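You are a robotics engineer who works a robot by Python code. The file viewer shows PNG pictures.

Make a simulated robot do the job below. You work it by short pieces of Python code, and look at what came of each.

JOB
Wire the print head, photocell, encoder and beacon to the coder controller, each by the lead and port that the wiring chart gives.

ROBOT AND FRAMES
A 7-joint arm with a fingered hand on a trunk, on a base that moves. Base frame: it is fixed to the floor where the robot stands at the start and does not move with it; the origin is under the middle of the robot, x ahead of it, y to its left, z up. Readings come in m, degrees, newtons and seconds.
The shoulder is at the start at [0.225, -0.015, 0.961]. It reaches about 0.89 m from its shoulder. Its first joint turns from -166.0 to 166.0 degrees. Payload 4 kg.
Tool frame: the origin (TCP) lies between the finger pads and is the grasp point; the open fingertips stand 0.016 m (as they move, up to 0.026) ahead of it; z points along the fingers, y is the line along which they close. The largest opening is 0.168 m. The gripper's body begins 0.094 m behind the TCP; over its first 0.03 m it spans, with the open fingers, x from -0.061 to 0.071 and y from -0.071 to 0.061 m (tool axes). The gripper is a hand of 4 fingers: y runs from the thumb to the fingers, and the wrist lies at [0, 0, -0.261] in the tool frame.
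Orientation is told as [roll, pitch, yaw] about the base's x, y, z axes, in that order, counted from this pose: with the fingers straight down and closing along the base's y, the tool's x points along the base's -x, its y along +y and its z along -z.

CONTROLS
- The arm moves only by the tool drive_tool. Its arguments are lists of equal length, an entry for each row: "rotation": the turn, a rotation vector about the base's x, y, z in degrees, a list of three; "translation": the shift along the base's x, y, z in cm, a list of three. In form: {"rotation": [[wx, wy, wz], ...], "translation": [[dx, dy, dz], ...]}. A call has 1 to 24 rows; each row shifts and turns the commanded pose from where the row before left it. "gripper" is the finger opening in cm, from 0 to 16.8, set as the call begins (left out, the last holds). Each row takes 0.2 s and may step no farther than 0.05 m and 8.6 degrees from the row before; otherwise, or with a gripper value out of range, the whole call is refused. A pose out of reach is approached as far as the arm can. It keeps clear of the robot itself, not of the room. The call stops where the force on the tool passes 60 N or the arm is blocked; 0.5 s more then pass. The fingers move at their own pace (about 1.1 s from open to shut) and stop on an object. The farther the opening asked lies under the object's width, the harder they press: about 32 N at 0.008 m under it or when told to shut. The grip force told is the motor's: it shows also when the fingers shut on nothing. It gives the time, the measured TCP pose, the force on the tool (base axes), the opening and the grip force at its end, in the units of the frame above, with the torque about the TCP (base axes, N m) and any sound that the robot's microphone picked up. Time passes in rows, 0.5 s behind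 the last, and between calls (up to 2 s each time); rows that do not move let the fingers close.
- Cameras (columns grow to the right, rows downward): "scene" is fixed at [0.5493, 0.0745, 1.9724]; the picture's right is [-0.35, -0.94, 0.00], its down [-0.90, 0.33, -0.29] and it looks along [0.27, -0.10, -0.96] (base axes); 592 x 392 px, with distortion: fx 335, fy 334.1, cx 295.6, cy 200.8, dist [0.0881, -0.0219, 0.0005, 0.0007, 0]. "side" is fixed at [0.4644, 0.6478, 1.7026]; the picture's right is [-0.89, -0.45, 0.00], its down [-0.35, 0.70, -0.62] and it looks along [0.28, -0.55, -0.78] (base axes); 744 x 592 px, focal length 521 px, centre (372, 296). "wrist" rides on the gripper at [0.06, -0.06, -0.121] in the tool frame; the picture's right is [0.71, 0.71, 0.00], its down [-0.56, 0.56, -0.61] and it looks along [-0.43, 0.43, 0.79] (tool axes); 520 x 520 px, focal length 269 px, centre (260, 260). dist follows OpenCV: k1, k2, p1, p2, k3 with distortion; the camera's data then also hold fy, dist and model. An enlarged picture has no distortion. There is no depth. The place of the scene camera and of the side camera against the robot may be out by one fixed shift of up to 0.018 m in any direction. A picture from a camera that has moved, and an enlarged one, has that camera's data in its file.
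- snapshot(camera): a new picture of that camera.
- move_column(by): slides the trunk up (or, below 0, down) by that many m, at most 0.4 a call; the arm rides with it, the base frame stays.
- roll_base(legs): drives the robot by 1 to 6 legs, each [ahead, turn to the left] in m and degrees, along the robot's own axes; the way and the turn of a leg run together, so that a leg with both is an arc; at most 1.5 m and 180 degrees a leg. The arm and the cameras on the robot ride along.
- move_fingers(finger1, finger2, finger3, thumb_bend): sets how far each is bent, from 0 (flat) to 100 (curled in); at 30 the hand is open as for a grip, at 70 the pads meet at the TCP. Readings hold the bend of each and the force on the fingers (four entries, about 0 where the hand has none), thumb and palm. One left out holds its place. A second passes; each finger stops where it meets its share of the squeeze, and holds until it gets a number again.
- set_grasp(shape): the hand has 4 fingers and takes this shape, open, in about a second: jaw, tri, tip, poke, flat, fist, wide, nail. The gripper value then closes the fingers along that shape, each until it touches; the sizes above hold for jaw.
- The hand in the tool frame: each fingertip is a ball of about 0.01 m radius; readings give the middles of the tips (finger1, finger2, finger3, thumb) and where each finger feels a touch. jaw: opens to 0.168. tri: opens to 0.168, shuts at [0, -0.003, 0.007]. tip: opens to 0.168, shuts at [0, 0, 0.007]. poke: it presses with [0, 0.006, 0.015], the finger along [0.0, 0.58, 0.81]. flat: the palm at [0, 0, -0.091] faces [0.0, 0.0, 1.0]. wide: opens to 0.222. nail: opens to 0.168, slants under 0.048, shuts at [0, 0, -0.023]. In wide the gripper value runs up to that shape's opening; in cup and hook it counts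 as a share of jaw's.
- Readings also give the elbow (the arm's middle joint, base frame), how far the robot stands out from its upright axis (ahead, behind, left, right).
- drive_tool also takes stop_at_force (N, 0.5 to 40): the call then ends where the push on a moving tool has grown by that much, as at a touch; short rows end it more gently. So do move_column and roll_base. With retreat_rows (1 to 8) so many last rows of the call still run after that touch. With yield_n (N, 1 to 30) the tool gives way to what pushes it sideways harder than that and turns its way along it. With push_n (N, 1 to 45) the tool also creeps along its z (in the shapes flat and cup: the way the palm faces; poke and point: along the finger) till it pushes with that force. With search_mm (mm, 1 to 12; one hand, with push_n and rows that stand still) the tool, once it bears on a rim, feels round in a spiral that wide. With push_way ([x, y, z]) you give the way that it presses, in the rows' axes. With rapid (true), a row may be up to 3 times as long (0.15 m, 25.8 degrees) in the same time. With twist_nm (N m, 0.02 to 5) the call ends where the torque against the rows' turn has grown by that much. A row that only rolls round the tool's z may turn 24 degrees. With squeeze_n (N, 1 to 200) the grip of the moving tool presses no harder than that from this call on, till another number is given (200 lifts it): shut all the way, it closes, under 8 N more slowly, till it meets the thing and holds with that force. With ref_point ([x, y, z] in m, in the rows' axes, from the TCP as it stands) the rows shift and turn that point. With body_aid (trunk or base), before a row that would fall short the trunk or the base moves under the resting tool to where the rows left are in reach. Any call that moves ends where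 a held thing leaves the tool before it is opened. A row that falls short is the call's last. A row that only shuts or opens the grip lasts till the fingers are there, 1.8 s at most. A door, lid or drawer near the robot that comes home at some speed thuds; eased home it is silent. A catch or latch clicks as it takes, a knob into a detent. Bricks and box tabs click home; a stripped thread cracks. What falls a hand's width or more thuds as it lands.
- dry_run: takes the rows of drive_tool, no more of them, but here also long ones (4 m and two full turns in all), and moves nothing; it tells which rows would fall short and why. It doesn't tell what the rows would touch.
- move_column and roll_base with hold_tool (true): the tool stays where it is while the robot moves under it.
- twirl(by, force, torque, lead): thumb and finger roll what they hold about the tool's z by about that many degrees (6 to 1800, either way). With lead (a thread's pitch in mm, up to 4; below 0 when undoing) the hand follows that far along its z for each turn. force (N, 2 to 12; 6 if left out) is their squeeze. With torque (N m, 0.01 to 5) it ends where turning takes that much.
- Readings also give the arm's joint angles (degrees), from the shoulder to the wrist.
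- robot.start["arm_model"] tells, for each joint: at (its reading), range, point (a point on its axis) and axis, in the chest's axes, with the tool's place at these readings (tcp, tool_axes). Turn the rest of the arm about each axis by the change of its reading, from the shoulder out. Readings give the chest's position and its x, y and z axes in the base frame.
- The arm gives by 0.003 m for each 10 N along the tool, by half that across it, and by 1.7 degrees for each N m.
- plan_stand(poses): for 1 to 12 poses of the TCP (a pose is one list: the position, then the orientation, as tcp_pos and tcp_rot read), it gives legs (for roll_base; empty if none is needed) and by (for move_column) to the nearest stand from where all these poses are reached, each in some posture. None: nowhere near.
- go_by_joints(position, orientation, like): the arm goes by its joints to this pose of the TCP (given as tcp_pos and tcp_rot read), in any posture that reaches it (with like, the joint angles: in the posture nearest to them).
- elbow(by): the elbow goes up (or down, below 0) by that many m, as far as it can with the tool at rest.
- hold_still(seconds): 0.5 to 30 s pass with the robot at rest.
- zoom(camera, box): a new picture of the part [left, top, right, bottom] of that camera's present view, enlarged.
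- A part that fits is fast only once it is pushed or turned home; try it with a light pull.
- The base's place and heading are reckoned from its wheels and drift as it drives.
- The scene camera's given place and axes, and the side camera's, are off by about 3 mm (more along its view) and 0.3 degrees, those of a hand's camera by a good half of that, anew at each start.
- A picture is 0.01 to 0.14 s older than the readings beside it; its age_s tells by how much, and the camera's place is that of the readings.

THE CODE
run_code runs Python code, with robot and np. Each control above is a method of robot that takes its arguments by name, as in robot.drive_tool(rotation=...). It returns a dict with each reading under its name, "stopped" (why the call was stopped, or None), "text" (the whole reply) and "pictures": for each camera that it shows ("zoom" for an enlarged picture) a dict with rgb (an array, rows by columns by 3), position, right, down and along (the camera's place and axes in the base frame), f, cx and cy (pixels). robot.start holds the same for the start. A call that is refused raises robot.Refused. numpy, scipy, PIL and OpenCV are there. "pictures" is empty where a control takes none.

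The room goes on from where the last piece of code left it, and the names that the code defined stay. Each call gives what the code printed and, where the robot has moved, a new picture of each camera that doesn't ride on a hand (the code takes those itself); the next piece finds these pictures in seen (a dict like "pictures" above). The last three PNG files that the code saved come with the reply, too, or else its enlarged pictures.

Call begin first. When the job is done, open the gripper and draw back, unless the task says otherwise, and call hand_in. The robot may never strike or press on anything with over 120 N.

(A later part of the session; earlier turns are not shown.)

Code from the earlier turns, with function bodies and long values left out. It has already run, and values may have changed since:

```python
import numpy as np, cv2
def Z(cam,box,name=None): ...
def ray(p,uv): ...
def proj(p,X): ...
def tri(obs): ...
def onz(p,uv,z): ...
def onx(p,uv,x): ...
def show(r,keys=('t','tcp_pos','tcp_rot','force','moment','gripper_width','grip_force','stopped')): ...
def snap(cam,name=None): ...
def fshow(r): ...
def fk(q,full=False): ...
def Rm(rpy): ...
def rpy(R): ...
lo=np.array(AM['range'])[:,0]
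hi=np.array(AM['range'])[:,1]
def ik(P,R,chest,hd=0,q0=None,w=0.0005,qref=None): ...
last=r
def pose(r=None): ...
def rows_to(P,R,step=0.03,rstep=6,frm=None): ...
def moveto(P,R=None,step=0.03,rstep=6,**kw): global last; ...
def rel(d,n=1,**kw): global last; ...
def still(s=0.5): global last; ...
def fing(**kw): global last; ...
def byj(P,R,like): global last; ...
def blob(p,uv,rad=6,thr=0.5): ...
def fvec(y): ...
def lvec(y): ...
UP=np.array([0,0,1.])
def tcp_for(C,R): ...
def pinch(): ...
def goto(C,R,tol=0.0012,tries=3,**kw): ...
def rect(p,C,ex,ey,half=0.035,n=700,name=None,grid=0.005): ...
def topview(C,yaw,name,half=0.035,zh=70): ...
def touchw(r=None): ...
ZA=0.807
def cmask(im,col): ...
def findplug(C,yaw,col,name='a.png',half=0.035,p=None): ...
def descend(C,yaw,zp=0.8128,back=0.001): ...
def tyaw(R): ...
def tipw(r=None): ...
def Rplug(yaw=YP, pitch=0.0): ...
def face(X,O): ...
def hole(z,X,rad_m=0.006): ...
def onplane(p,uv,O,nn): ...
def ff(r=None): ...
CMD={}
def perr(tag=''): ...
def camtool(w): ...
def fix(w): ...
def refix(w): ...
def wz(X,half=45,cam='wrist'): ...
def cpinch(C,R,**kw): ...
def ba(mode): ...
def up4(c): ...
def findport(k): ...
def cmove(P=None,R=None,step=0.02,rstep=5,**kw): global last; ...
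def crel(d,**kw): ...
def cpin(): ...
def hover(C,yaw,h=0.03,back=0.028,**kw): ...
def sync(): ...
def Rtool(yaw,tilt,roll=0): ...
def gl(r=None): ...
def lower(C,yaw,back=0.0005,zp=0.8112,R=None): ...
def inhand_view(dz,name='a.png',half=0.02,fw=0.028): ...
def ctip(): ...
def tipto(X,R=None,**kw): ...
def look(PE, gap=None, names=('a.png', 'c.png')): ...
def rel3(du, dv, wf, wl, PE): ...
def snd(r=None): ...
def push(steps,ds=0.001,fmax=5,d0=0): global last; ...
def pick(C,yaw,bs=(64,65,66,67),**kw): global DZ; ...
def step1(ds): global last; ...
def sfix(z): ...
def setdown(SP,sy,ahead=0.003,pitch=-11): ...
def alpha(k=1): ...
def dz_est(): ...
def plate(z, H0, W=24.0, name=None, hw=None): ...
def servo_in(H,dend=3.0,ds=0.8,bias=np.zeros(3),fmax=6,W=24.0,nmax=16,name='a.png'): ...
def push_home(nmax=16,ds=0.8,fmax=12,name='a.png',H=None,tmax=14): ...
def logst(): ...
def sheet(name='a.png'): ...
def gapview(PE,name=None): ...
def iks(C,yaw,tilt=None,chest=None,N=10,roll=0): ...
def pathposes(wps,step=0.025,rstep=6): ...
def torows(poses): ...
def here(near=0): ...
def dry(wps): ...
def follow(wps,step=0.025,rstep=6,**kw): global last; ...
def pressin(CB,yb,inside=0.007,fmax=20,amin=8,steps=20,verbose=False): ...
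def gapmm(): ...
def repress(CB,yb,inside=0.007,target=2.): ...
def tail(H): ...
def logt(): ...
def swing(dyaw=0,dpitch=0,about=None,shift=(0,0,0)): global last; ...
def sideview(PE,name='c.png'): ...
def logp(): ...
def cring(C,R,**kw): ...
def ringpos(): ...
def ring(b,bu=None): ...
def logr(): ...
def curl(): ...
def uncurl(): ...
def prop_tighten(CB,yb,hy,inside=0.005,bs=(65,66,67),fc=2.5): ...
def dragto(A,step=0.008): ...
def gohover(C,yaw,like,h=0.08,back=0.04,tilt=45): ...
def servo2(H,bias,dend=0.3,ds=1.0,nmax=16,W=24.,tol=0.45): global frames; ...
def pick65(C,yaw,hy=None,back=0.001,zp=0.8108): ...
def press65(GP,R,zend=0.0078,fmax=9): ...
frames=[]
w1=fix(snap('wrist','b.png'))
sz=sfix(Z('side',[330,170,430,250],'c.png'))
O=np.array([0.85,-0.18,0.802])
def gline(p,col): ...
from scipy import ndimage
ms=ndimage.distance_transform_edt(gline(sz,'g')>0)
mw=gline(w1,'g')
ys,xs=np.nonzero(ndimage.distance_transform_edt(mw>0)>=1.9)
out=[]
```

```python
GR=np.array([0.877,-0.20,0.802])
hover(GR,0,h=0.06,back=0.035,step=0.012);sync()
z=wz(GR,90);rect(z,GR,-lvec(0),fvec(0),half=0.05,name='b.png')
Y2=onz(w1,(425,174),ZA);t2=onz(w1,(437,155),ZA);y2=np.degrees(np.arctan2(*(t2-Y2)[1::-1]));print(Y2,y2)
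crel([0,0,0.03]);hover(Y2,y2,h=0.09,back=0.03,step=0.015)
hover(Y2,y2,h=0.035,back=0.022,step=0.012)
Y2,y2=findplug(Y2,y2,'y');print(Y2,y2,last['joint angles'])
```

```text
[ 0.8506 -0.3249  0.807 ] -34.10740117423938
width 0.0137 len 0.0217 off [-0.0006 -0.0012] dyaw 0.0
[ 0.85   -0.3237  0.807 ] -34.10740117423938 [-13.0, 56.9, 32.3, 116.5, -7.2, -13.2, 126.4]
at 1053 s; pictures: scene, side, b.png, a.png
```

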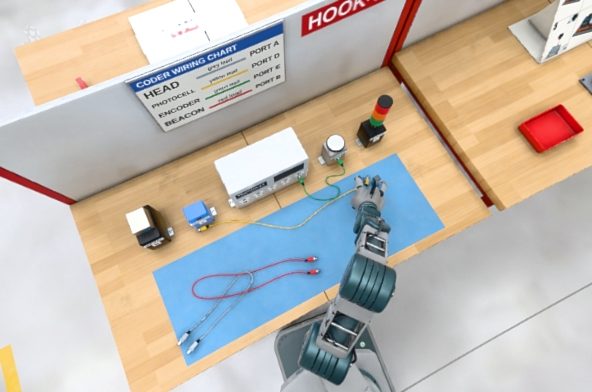

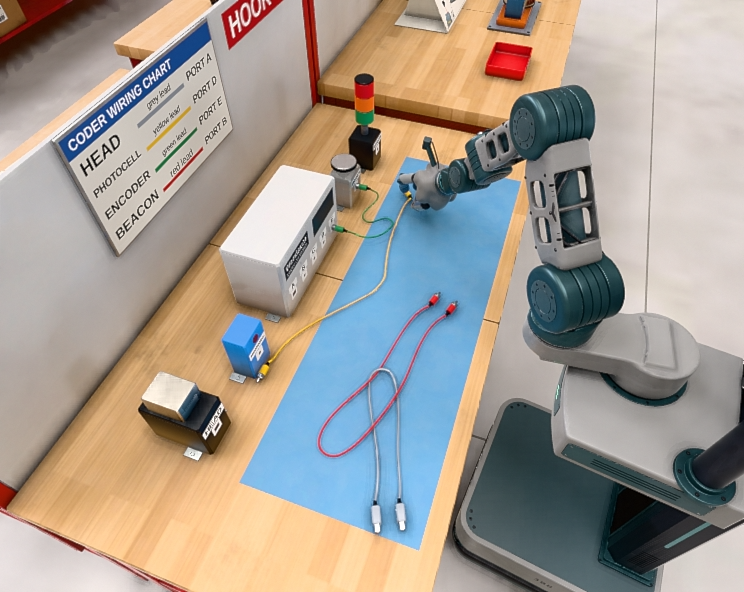

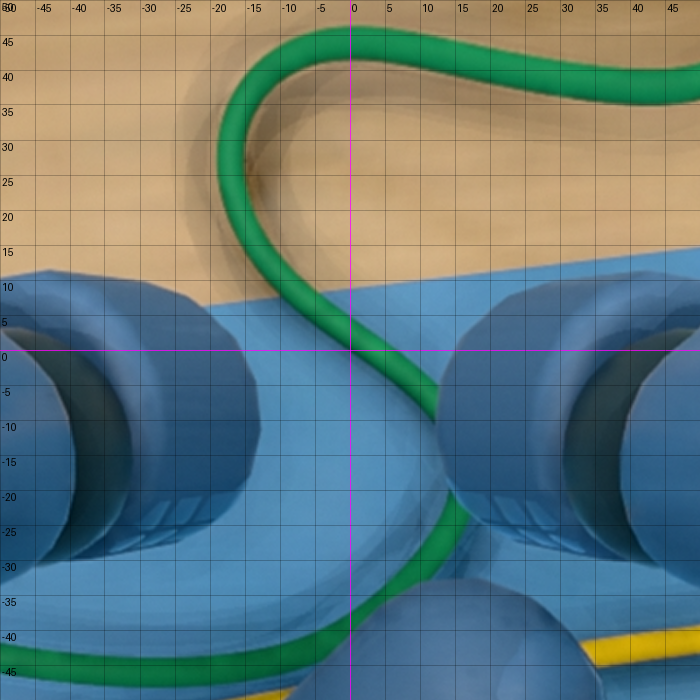

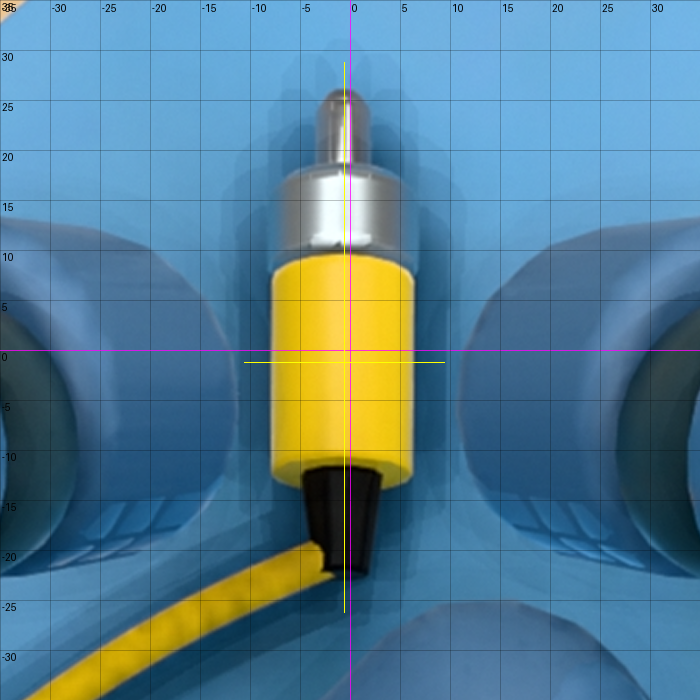

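```python
print(np.round(lo),np.round(hi))
ch=np.array(last['chest position'])
for C,yw in [((0.675,0.03,0.811),-7),((0.73,0.28,0.811),-10),((0.73,0.28,0.811),10),((0.655,-0.025,0.811),-97),((0.615,-0.02,0.811),-97),((0.57,0.43,0.811),120)]:
    for t in (36,45):
        for dx in (0,-0.1):
            print(C,yw,t,dx,iks(np.array(C),yw,t,chest=ch+[dx,0,0],N=5))
```

```text
[-164. -135.  -84.    2.  -84. -115. -172.] [164. 135. 118. 147.  84. 115. 172.]
(0.675, 0.03, 0.811) -7 36 0 [array([-90., 117.,  24., 133., -12., -11., 116.]), array([  60., -116.,   24.,  138.,   32.,    0., -167.])]
(0.675, 0.03, 0.811) -7 36 -0.1 [array([-72.,  93.,  30., 122.,  -8.,  -7., 123.])]
(0.675, 0.03, 0.811) -7 45 0 [array([-95., 124.,  30., 136., -17., -27., 111.]), array([  62., -126.,   32.,  139.,   42.,   -6., -155.])]
(0.675, 0.03, 0.811) -7 45 -0.1 [array([-76.,  99.,  33., 126., -12., -22., 119.]), array([  47.,  -96.,   33.,  132.,   36.,  -12., -171.])]
(0.73, 0.28, 0.811) -10 36 0 [array([-102.,   75.,   38.,  107.,   21.,    4.,  164.]), array([  -2.,  -70.,   34.,  117.,   38.,   18., -159.])]
(0.73, 0.28, 0.811) -10 36 -0.1 [array([-79.,  54.,  42.,  98.,  20.,   8., 161.])]
(0.73, 0.28, 0.811) -10 45 0 [array([-112.,   82.,   44.,  105.,   27.,   -6.,  168.]), array([  -6.,  -72.,   39.,  121.,   46.,   12., -151.]), array([ -32.,  -37.,   34.,  134.,   44.,    0., -152.])]
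(0.73, 0.28, 0.811) -10 45 -0.1 [array([-83.,  56.,  45., 102.,  25.,  -5., 165.]), array([  -9.,  -51.,   43.,  109.,   42.,    7., -168.])]
(0.73, 0.28, 0.811) 10 36 0 [array([-90.,  74.,  30., 122.,   3.,  -8., 140.])]
(0.73, 0.28, 0.811) 10 36 -0.1 [array([-69.,  53.,  35., 111.,   3.,  -2., 140.])]
(0.73, 0.28, 0.811) 10 45 0 [array([-99.,  83.,  35., 122.,   4., -22., 141.]), array([  10.,  -85.,   36.,  127.,   40.,   -4., -165.])]
(0.73, 0.28, 0.811) 10 45 -0.1 [array([-77.,  63.,  39., 113.,   3., -17., 139.])]
(0.655, -0.025, 0.811) -97 36 0 [array([-114.,  107.,   76.,   35.,   74.,   54.,  172.]), array([  25.,  -70.,   36.,  115.,   37.,   53., -109.]), array([ -47.,   35.,   32.,  124.,   40.,   31., -135.])]
(0.655, -0.025, 0.811) -97 36 -0.1 [array([-79.,  73.,  76.,  36.,  73.,  53., 172.]), array([   3.,  -34.,   43.,  101.,   46.,   50., -130.])]
(0.655, -0.025, 0.811) -97 45 0 [array([-109.,   99.,   80.,   35.,   81.,   47.,  172.]), array([  14.,  -61.,   41.,  115.,   45.,   54., -111.]), array([ -24.,   -7.,   37.,  127.,   45.,   38., -119.])]
(0.655, -0.025, 0.811) -97 45 -0.1 [array([-74.,  64.,  80.,  36.,  80.,  47., 172.]), array([ -10.,  -21.,   51.,   97.,   57.,   48., -137.])]
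(0.615, -0.02, 0.811) -97 36 0 [array([-129.,  119.,   77.,   34.,   77.,   55.,  172.]), array([  31.,  -81.,   33.,  118.,   34.,   55., -101.]), array([ -65.,   56.,   32.,  123.,   40.,   29., -138.])]
(0.615, -0.02, 0.811) -97 36 -0.1 [array([-93.,  87.,  76.,  35.,  73.,  53., 172.]), array([  11.,  -48.,   39.,  108.,   43.,   51., -121.]), array([ -10.,  -18.,   36.,  115.,   41.,   43., -125.])]
(0.615, -0.02, 0.811) -97 45 0 [array([-123.,  110.,   81.,   35.,   83.,   48.,  172.]), array([  21.,  -74.,   40.,  117.,   40.,   57., -103.]), array([ -59.,   42.,   38.,  124.,   48.,   29., -131.])]
(0.615, -0.02, 0.811) -97 45 -0.1 [array([-88.,  78.,  80.,  36.,  80.,  47., 172.]), array([  -3.,  -34.,   46.,  107.,   52.,   49., -126.])]
(0.57, 0.43, 0.811) 120 36 0 [array([-58.,  42.,  36., 114., -42.,  32.,  53.])]
(0.57, 0.43, 0.811) 120 36 -0.1 [array([-19.,  -7.,  47.,  92., -45.,  34.,  69.]), array([-47.,  32.,  49.,  89., -49.,  41.,  63.])]
(0.57, 0.43, 0.811) 120 45 0 [array([-52.,  41.,  43., 114., -50.,  29.,  50.])]
(0.57, 0.43, 0.811) 120 45 -0.1 [array([-13., -11.,  54.,  88., -54.,  30.,  70.]), array([-38.,  25.,  55.,  88., -57.,  37.,  65.])]
at 1053 s; pictures: none, as the robot has not moved
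```

```python
pick65(Y2,y2)
z_=0.826
wps=[here(),(np.array([0.835,-0.325,z_]),-32,42),(np.array([0.77,-0.335,z_]),-28,40),(np.array([0.715,-0.30,z_]),-20,38),(np.array([0.70,-0.23,z_]),-12,38),(np.array([0.72,-0.17,z_]),-5,38)]
for w_ in wps[1:]:
    if not follow([here(),w_],step=0.008,rstep=2): break
gl();snap('wrist','b.png');Z('side',[300,170,520,350],'c.png')
```

```text
offset [-0.5  0.6 -0.5] [0.7 0.5 0.4]
bend [62.0, 62.0] f1 [25.1  6.8] th [-26.6   7. ] F [0.0, 0.1, 0.0, 0.0, 0.0, 0.0] zw 0.8133 0.8143 W [ 0.  -0.2 -0.8]
bend [64.0, 64.0] f1 [21.6  7.1] th [-22.3   7.1] F [0.1, 0.0, 0.1, 0.1, 0.1, 0.1] zw 0.8122 0.8118 W [-0.6 -0.4  0.5]
bend [65.0, 65.0] f1 [20.4  7.6] th [-18.9   6.3] F [1.8, 0.0, 0.0, 0.1, 1.8, 0.0] zw 0.8112 0.8112 | t0 [-1.2  7.7 -3.1] | t3 [ 0.6 -7.  -2.3] W [ 0.3 -0.1  0.8]
bend [65.0, 65.0] f1 [19.3  6.2] th [-19.8   5.7] F [1.8, 0.1, 0.1, 0.0, 1.9, 0.0] zw 0.8181 0.8185 | t0 [ 0.9  6.9 -2.4] | t3 [ 0.9 -8.2 -2.3] W [-0.8  0.2 -0.1]
[-9.5, 54.9, 34.9, 113.0, -9.3, -9.1, 123.3]
[-4.1, 61.2, 29.1, 122.7, -18.5, -7.4, 109.4]
[-0.4, 68.2, 22.5, 134.8, -27.4, -4.4, 91.6]
[-13.1, 84.1, 20.5, 139.1, -31.7, -1.2, 81.4]
[-20.9, 85.7, 18.6, 140.0, -32.0, 0.1, 81.5]
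bend [66.0, 65.0] f1 [19.3  6.2] th [-19.8   5.7] F [1.6, 0.0, 0.0, 0.1, 1.7, 0.1] zw 0.8266 0.8270 | t0 [ 0.3  7.1 -3.2] | t3 [ 0.4 -8.3 -1.9] W [ 0.2  0.6 -0.5]
at 1072 s; pictures: scene, side, b.png, c.png
```

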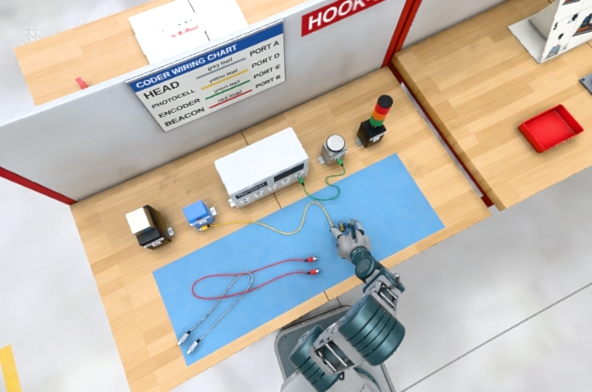

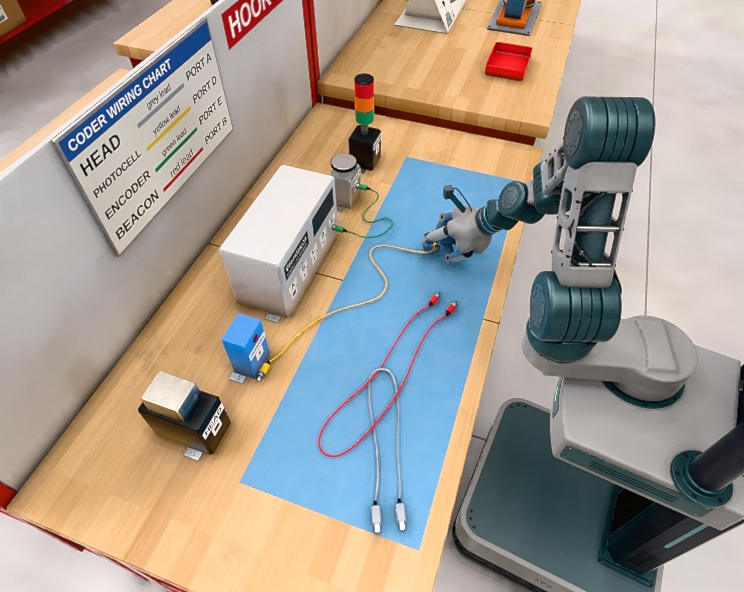

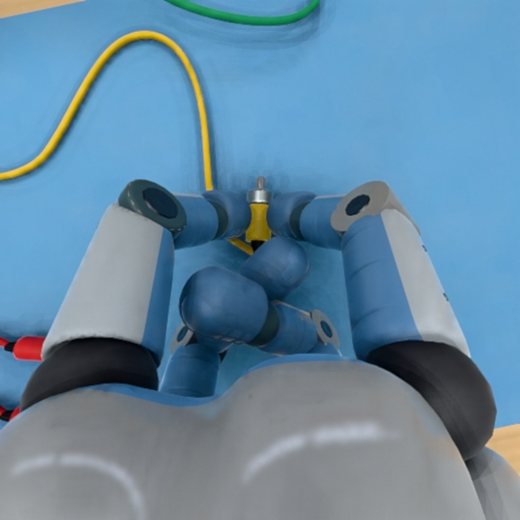

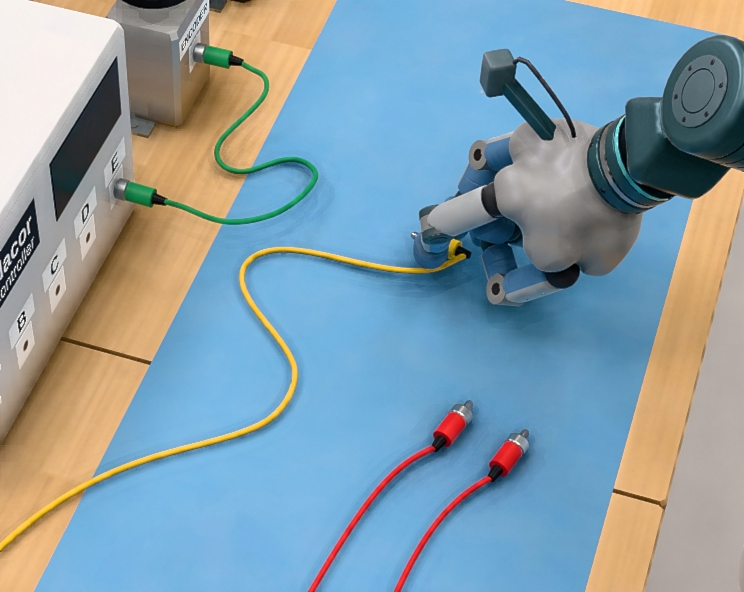

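```python
z_=0.828
for w_ in [(np.array([0.725,-0.125,z_]),10,38),(np.array([0.745,-0.085,z_]),32,38)]:
    if not follow([here(),w_],step=0.008,rstep=2): break
gl();perr();w=fix(snap('wrist','b.png'));rect(w,np.array([0.79,-0.06,0.802]),-lvec(0),fvec(0),half=0.08,name='a.png',grid=0.01);Z('side',[300,190,500,350],'c.png')
```

```text
[-19.7, 84.3, 16.7, 139.4, -36.9, 9.9, 71.5]
[-17.0, 76.3, 22.0, 129.6, -41.7, 22.8, 62.5]
bend [66.0, 65.0] f1 [19.3  6.2] th [-19.8   5.7] F [1.6, 0.0, 0.0, 0.0, 1.6, 0.0] zw 0.8281 0.8286 | t0 [ 0.2  8.5 -3.2] | t3 [ 0.7 -7.8 -2.3] W [-0.3  0.8  0.5]
 err [ 0.7  0.7 -0.2] rot [ 0.1  0.2 -0. ]
at 1076 s; pictures: scene, side, b.png, a.png, c.png
```

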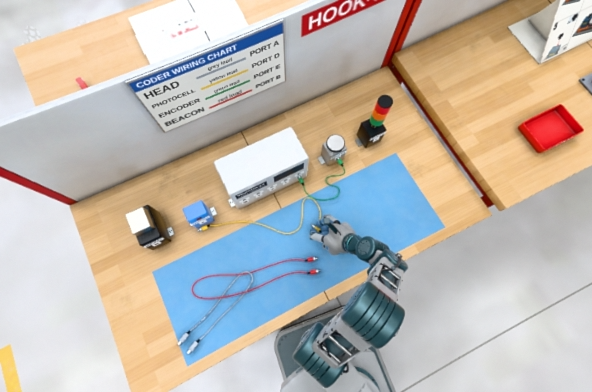

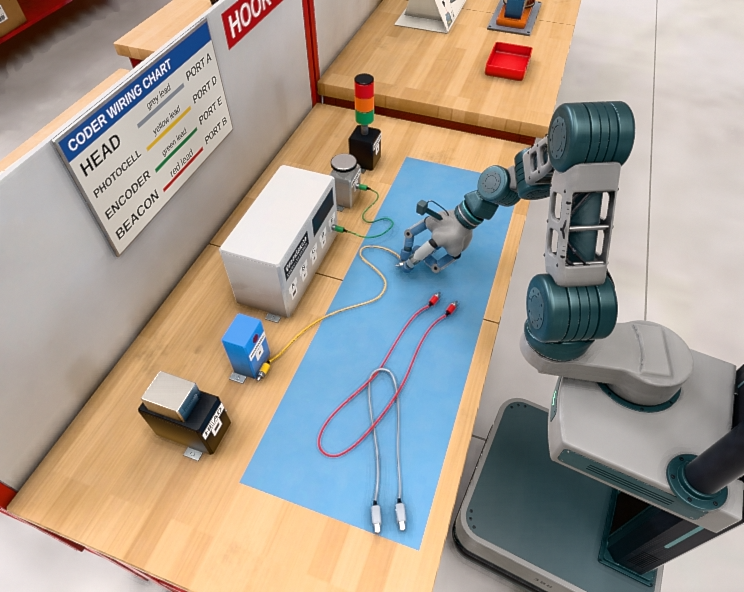

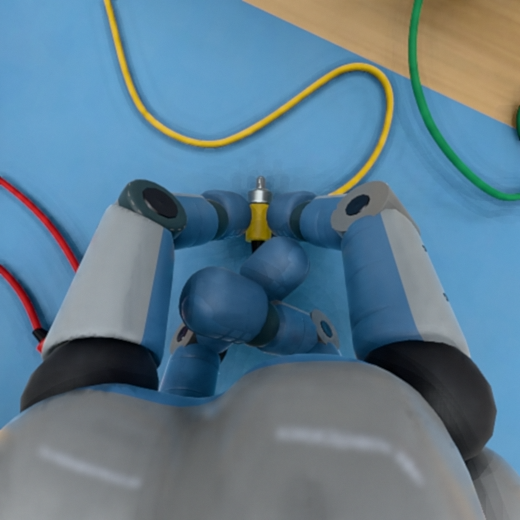

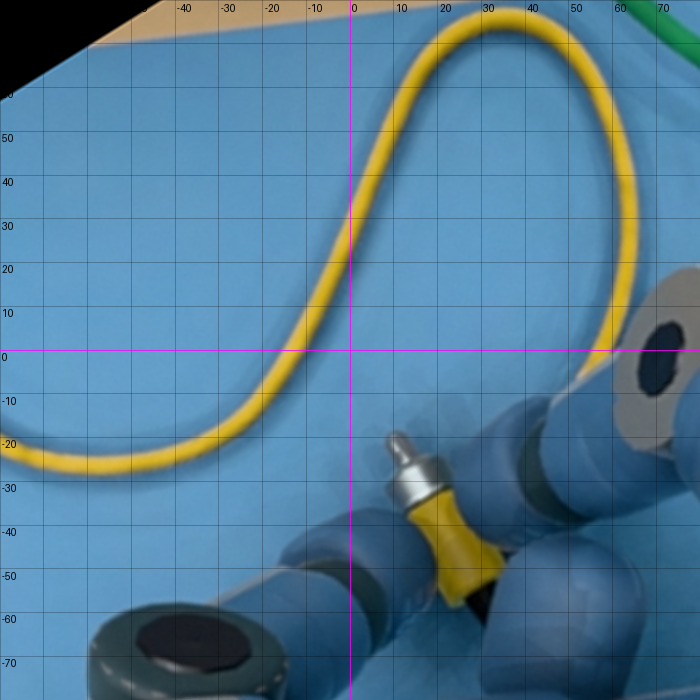

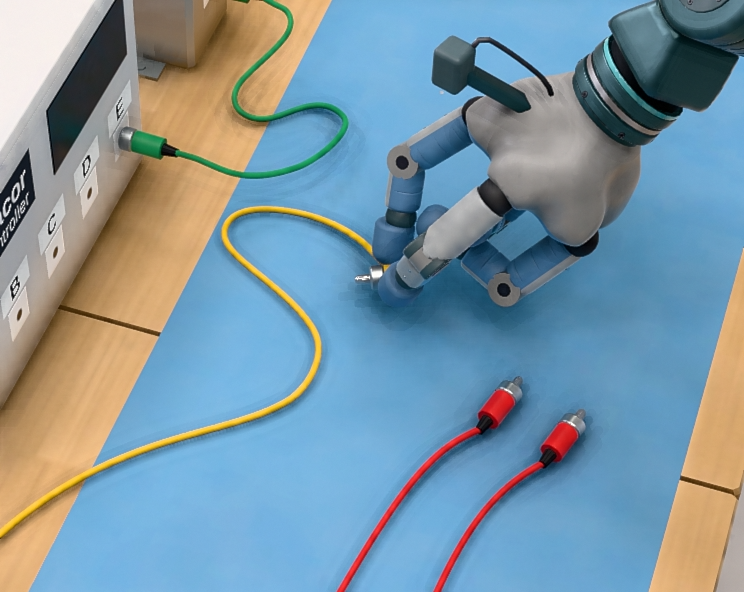

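```python
K=np.array([0.7715,-0.0325,0.802]);yk=35
G=K+0.009*fvec(yk);G[2]=0.826
follow([here(),(G,yk,36)],step=0.006,rstep=2);gl();perr()
z=wz(G-0.01*fvec(yk)-0.015*UP,90);rect(z,np.array([G[0],G[1],0.802]),-lvec(yk),fvec(yk),half=0.045,name='a.png');zs=sideview(G-0.012*UP)
```

```text
[-22.4, 68.8, 23.1, 127.6, -37.9, 18.4, 69.3]
bend [66.0, 65.0] f1 [19.3  6.2] th [-19.8   5.7] F [1.6, 0.0, 0.1, 0.0, 1.8, 0.0] zw 0.8283 0.8286 | t0 [ 1.1  8.5 -3.5] | t3 [ 0.3 -8.3 -2.4] W [0.3 0.  0.1]
 err [0.8 0.9 1.8] rot [-0.1 -0.3 -0.1]
at 1079 s; pictures: scene, side, a.png, c.png
```

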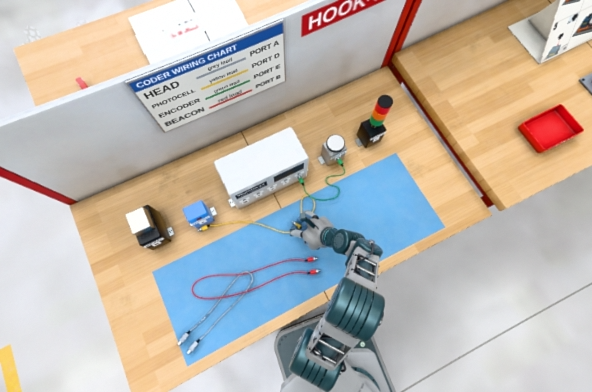

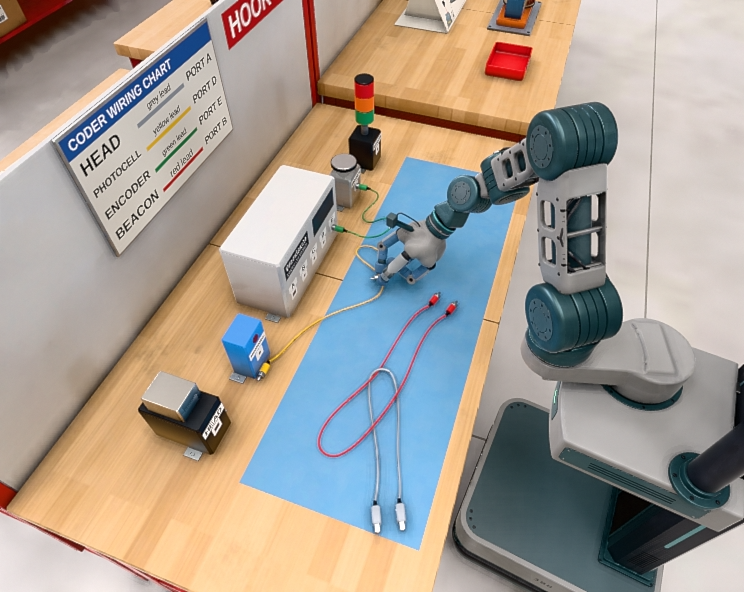

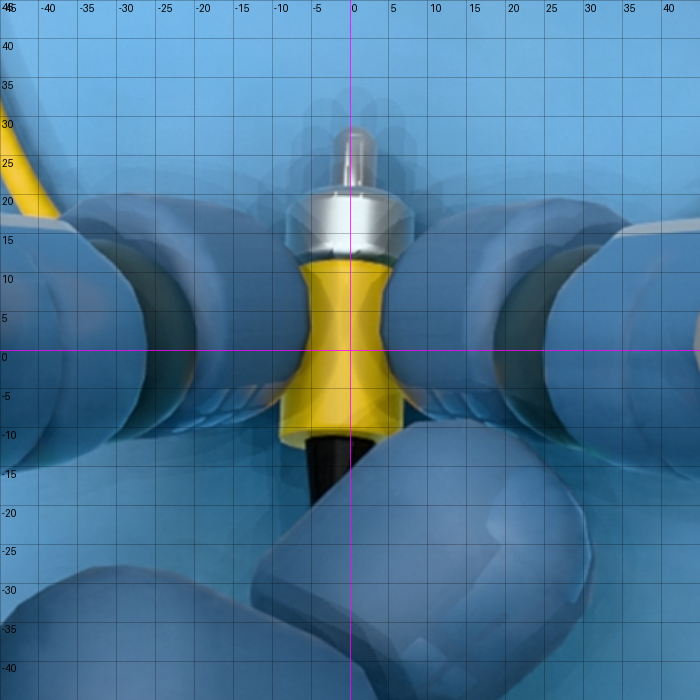

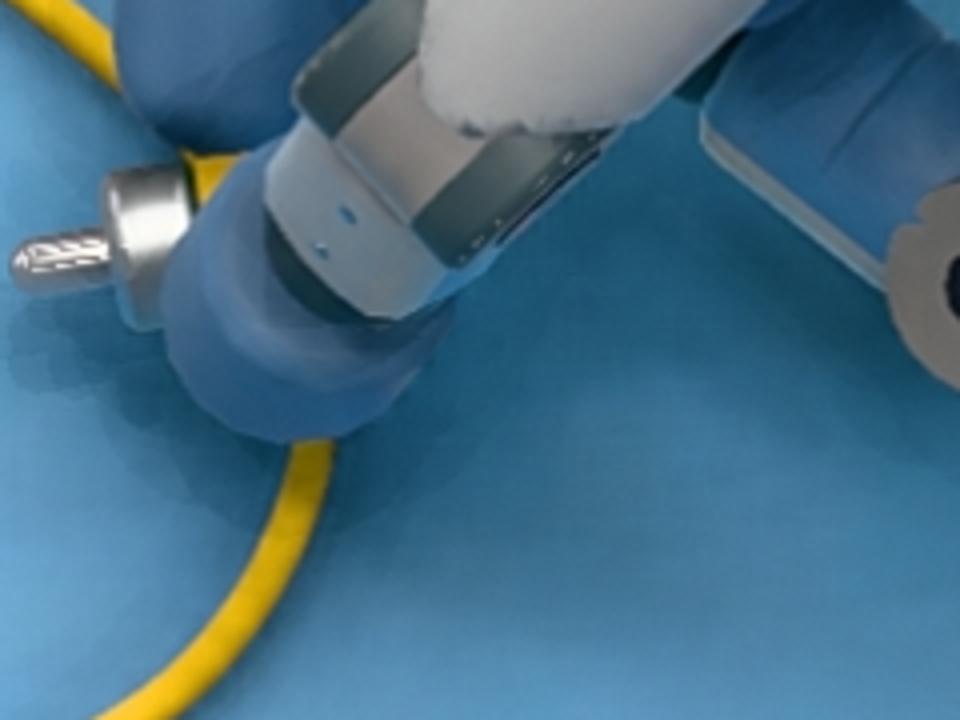

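```python
def sidept(zs,X0,uv,z):
    s=sfix(zs);a=proj(s,X0);x0,y0=int(a[0])-70,int(a[1])-70
    return onz(s,(x0+uv[0]/4,y0+uv[1]/4),z)
def loc(X,O,yaw): d=np.array(X)-O;return np.round(1000*np.array([d@fvec(yaw),d@lvec(yaw),d[2]]),1)
X0=G-0.012*UP
for uv in [(25,5),(112,70),(312,445),(298,520),(250,610),(130,715)]: print(uv,loc(sidept(zs,X0,uv,0.802),G,yk))
print('tip',loc(sidept(zs,X0,(14,266),0.8185),G,yk), loc(pinch(),G,yk))
```

```text
(25, 5) [ 17.1 -47.3 -24. ]
(112, 70) [ 10.1 -38.1 -24. ]
(312, 445) [ -1.4   9.8 -24. ]
(298, 520) [  1.3  18.4 -24. ]
(250, 610) [  7.3  28.2 -24. ]
(130, 715) [ 19.9  38.7 -24. ]
tip [24.7 -1.8 -7.5] [1.1 0.4 1.8]
at 1079 s; pictures: none, as the robot has not moved
```

```python
G=G+0.008*fvec(yk);G[2]=0.820
cpinch(G,CMD['R'],step=0.003);perr()
X0=G-0.008*UP;zs=sideview(X0,'b.png')
for i in range(9):
    step1(np.array([0,0,-0.001]));F=np.array(last['mean force'])
    print('%.4f meas %.4f'%(cpin()[2],pinch()[2]),'a',alpha(),'Fm',np.round(F,1),last['finger forces'][0::4])
    if last['stopped'] or F[2]>0.9 or pinch()[2]<0.8135: break
zs=sideview(X0,'c.png');Z('wrist',[185,120,335,270],'a.png')
```

```text
err [ 1.8 -1.6  0.9] rot [-0.1 -0.3 -0.1]
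0.8190 meas 0.8203 a 22.2 Fm [-0.1 -0.  -0. ] [1.6, 1.7]
0.8180 meas 0.8200 a 18.8 Fm [ 0.2 -0.1 -0.1] [1.7, 1.7]
0.8170 meas 0.8178 a 19.3 Fm [ 0.  -0.1 -0.4] [1.5, 1.7]
0.8160 meas 0.8166 a 21.0 Fm [-0.3  0.3  0.2] [1.6, 1.7]
0.8150 meas 0.8160 a 20.2 Fm [-0.  -0.2 -0.4] [1.6, 1.7]
0.8140 meas 0.8141 a 19.5 Fm [ 0.  -0.3  0.6] [1.6, 1.8]
0.8130 meas 0.8136 a 22.2 Fm [-0.1  0.1  0. ] [1.7, 1.7]
0.8120 meas 0.8123 a 19.4 Fm [0.7 0.2 0.4] [1.6, 1.9]
at 1088 s; pictures: scene, side, b.png, c.png, a.png
```

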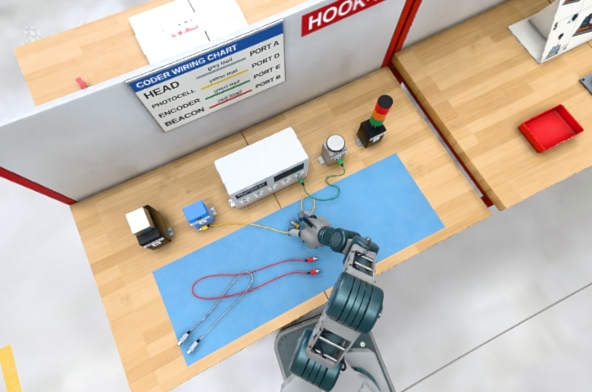

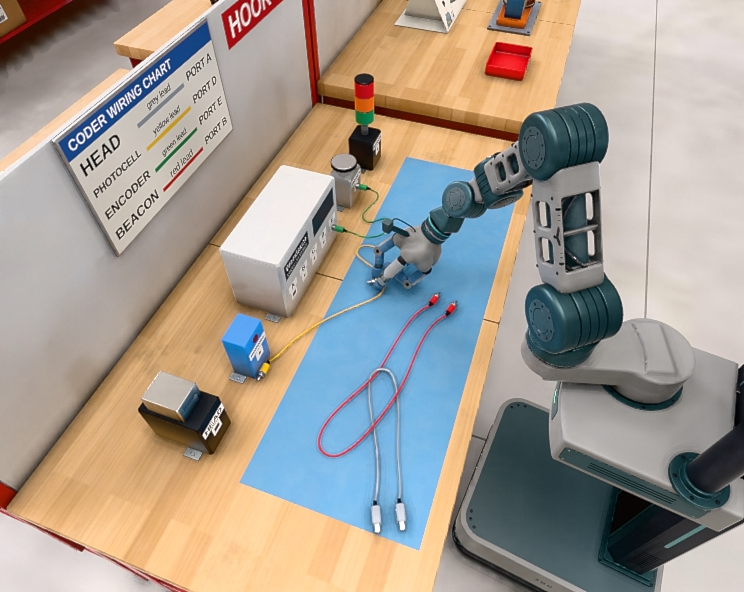

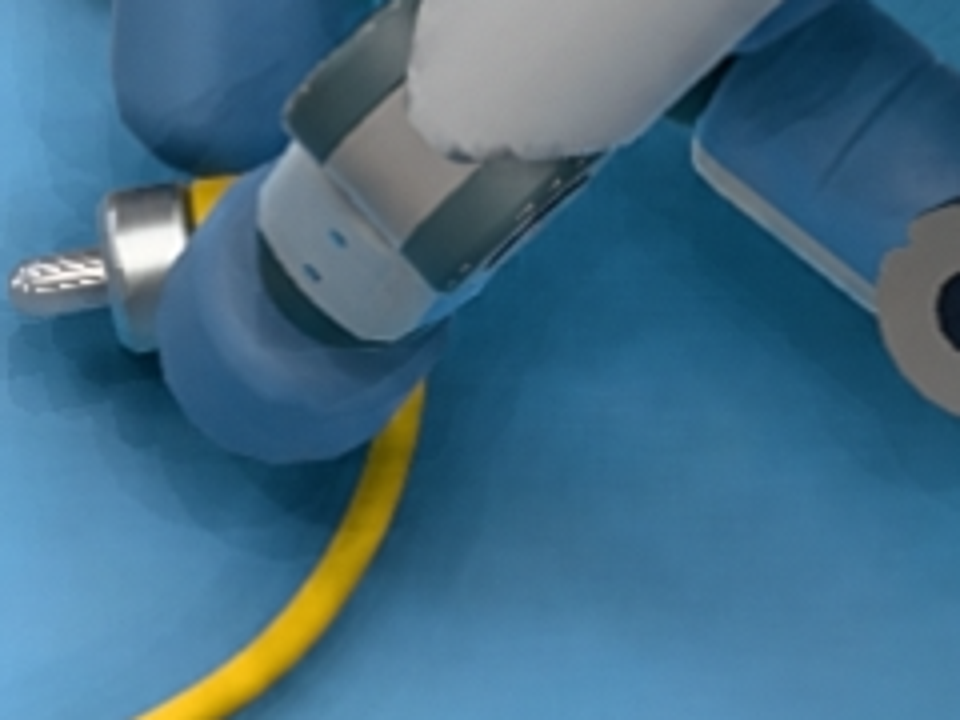

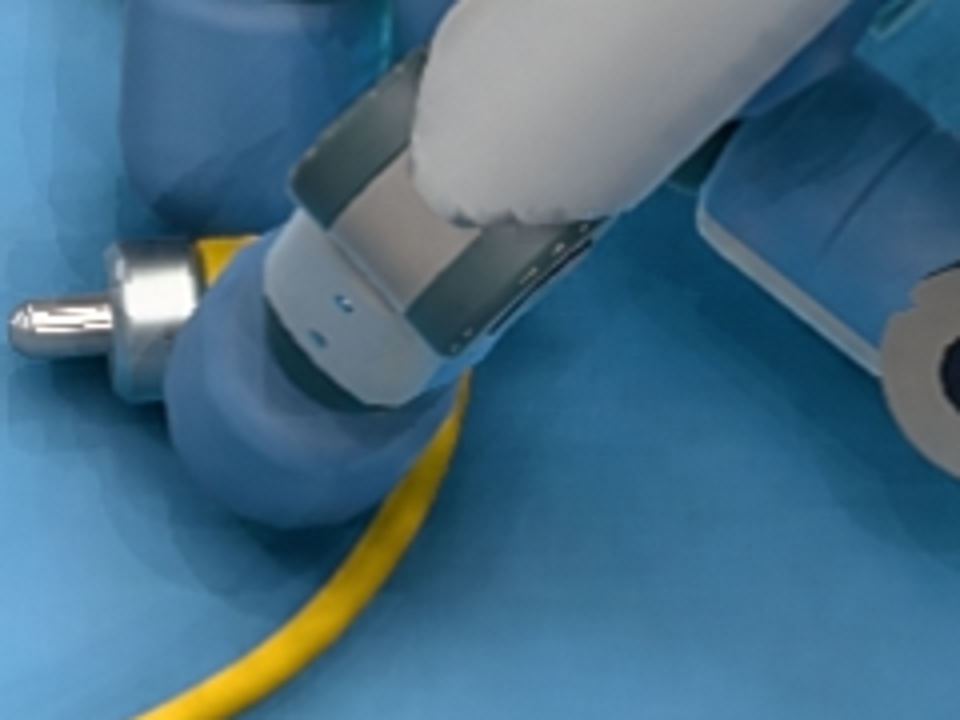

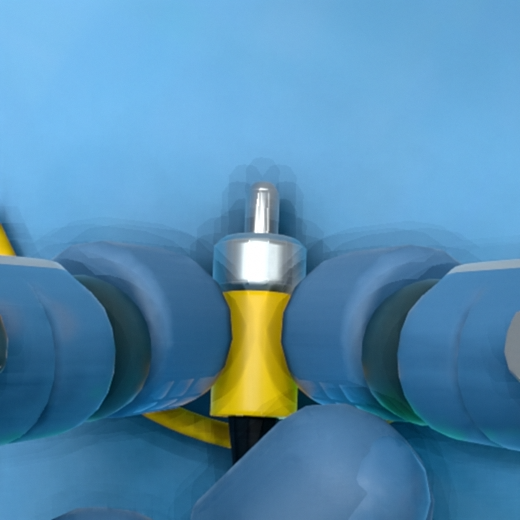

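```python
crel([0,0,0.016],step=0.003);gl()
follow([here(),(np.array([0.762,-0.05,0.832]),-3,45)],step=0.005,rstep=2);gl();sync();perr()
w=fix(snap('wrist','b.png'));O=np.array([0.80,-0.05,0.802]);rect(w,O,-lvec(0),fvec(0),half=0.06,name='a.png',grid=0.01);Z('side',[330,220,430,300],'c.png')
```

```text
bend [66.0, 65.0] f1 [19.3  6.2] th [-19.8   5.7] F [1.4, 0.0, 0.0, 0.0, 1.5, 0.0] zw 0.8294 0.8299 | t0 [ 0.6  8.1 -3.4] | t3 [ 1.  -8.5 -2.4] W [ 1.  -0.1  0.3]
[-39.3, 86.0, 16.7, 144.3, -30.5, -14.5, 92.6]
bend [66.0, 65.0] f1 [19.3  6.2] th [-19.8   5.7] F [1.4, 0.1, 0.0, 0.1, 1.5, 0.0] zw 0.8339 0.8344 | t0 [-0.3  8.6 -3.5] | t3 [ 0.4 -7.6 -2.5] W [-0.2  0.4 -0.8]
 err [ 1.2  0.8 -0.2] rot [ 0.2 -0.   0. ]
at 1094 s; pictures: scene, side, b.png, a.png, c.png
```

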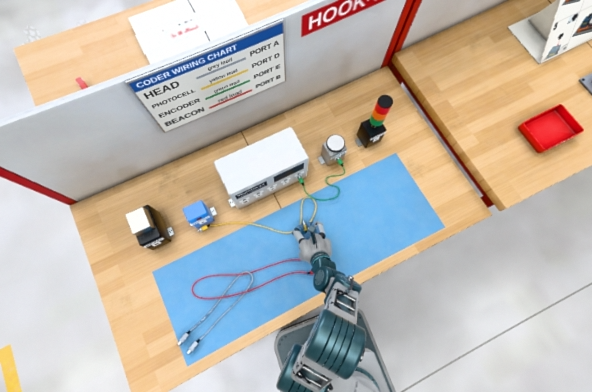

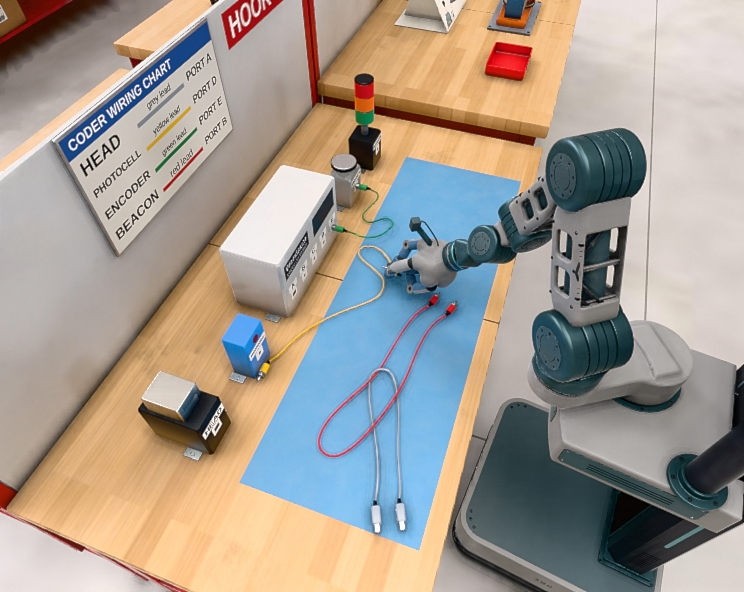

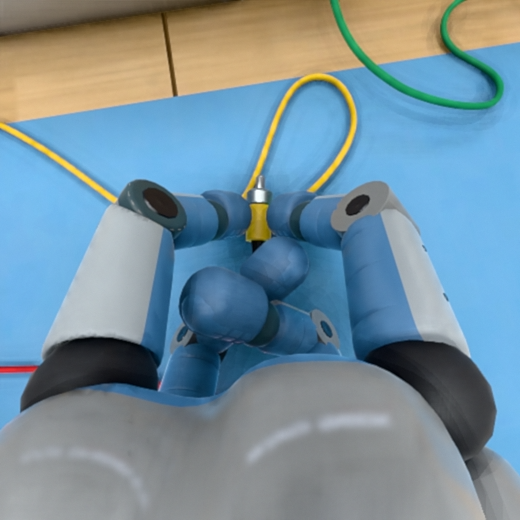

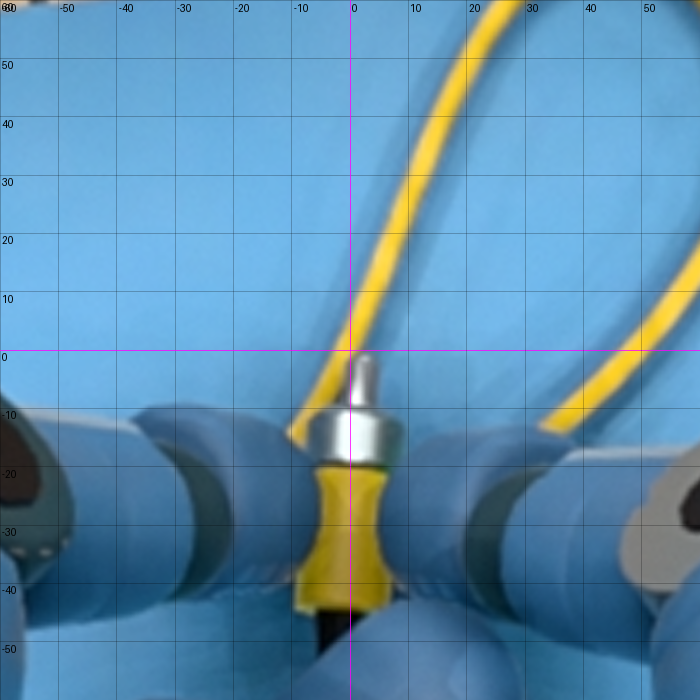

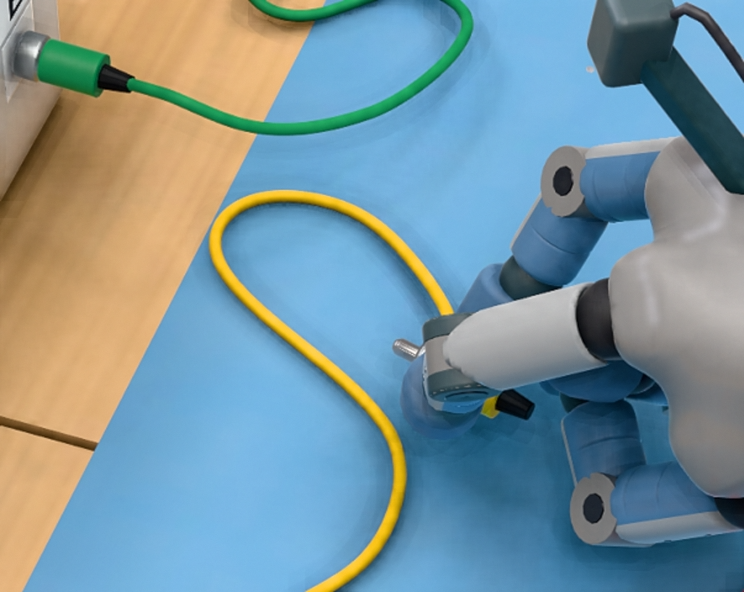

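```python
follow([here(),(np.array([0.79,-0.056,0.832]),-4,45)],step=0.005,rstep=2);perr()
w=fix(snap('wrist','b.png'));O=np.array([0.82,-0.055,0.802]);rect(wz(O,110),O,-lvec(0),fvec(0),half=0.06,name='a.png',grid=0.01);sz=sfix(Z('side',[330,220,430,300],'c.png'))
```

```text
[-39.1, 80.7, 19.5, 138.7, -26.8, -14.6, 99.0]
 err [ 0.9 -0.3 -0.9] rot [0.3 0.  0.1]
at 1096 s; pictures: scene, side, b.png, a.png, c.png
```

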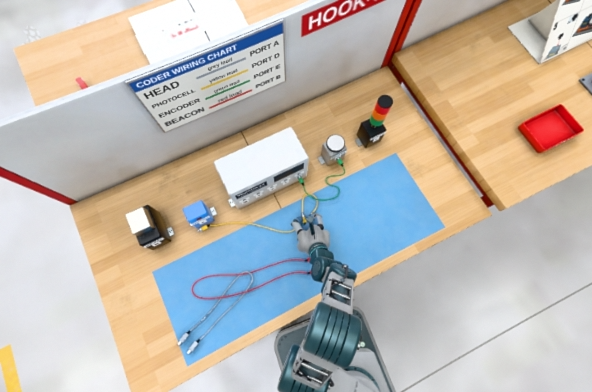

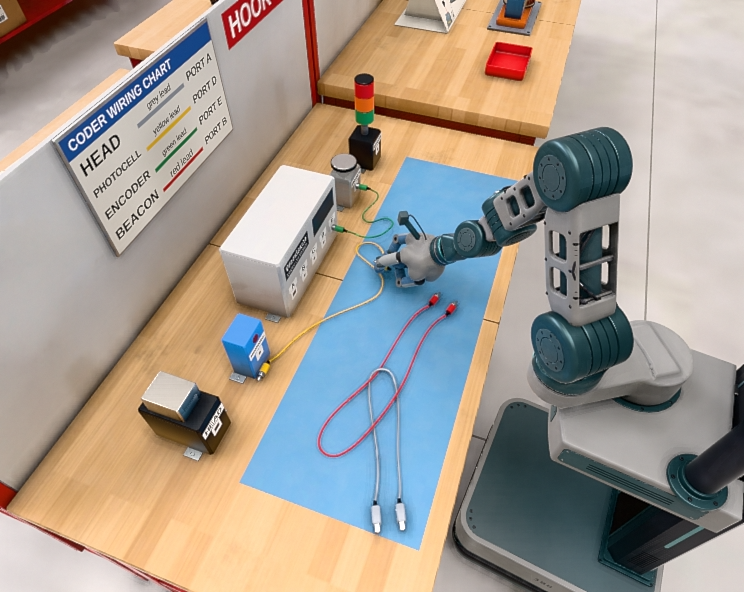

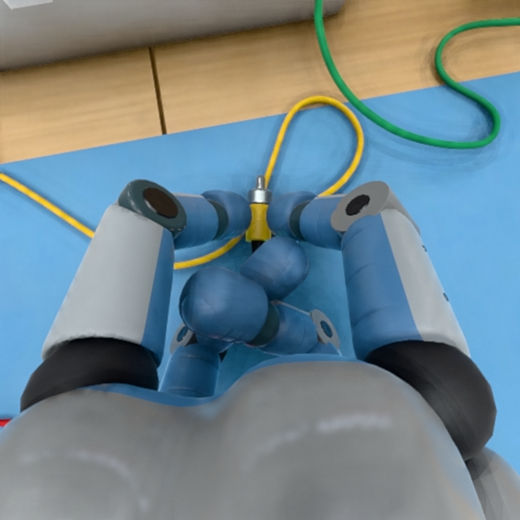

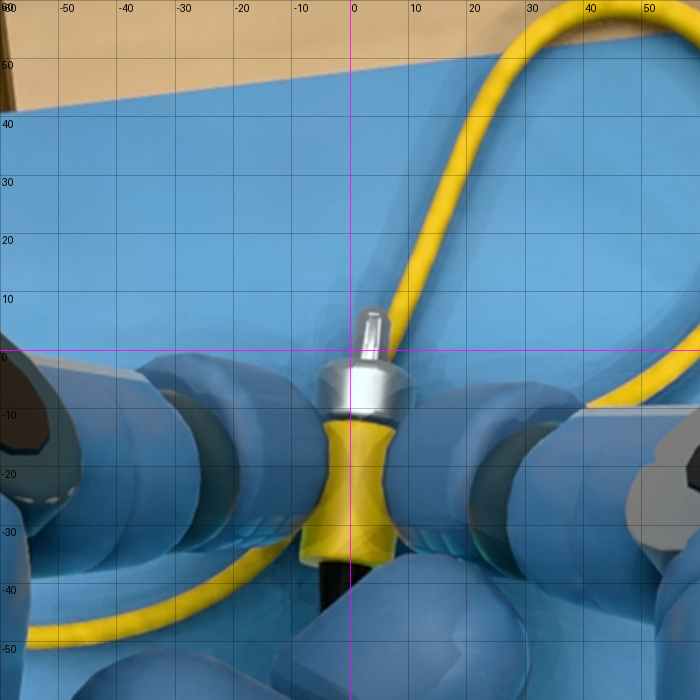

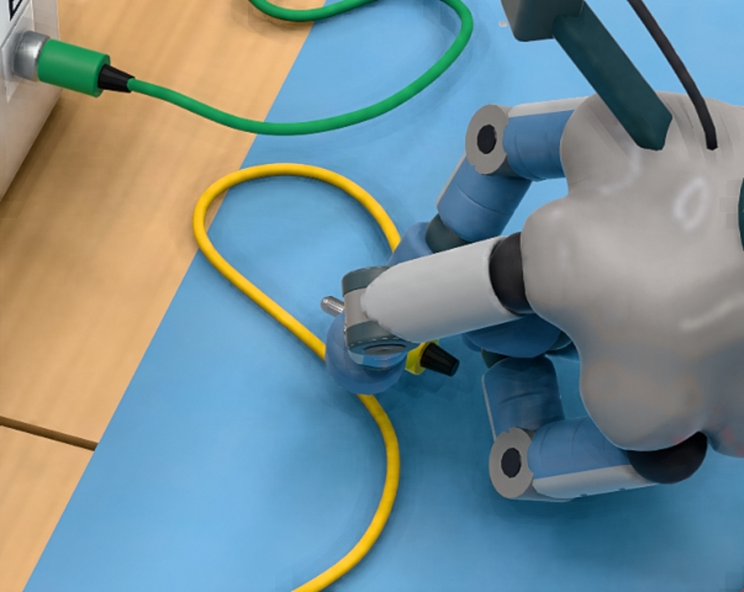

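```python
follow([here(),(np.array([0.818,-0.0625,0.826]),-4,45)],step=0.005,rstep=2);perr()
O=np.array([0.82,-0.06,0.802]);rect(wz(O,110),O,-lvec(0),fvec(0),half=0.06,name='a.png',grid=0.01);sz=sfix(Z('side',[330,220,430,300],'c.png'))
```

```text
[-42.9, 81.8, 25.9, 129.6, -24.8, -13.3, 102.6]
 err [ 0.2 -0.1  0.9] rot [0.3 0.  0.1]
at 1097 s; pictures: scene, side, a.png, c.png
```

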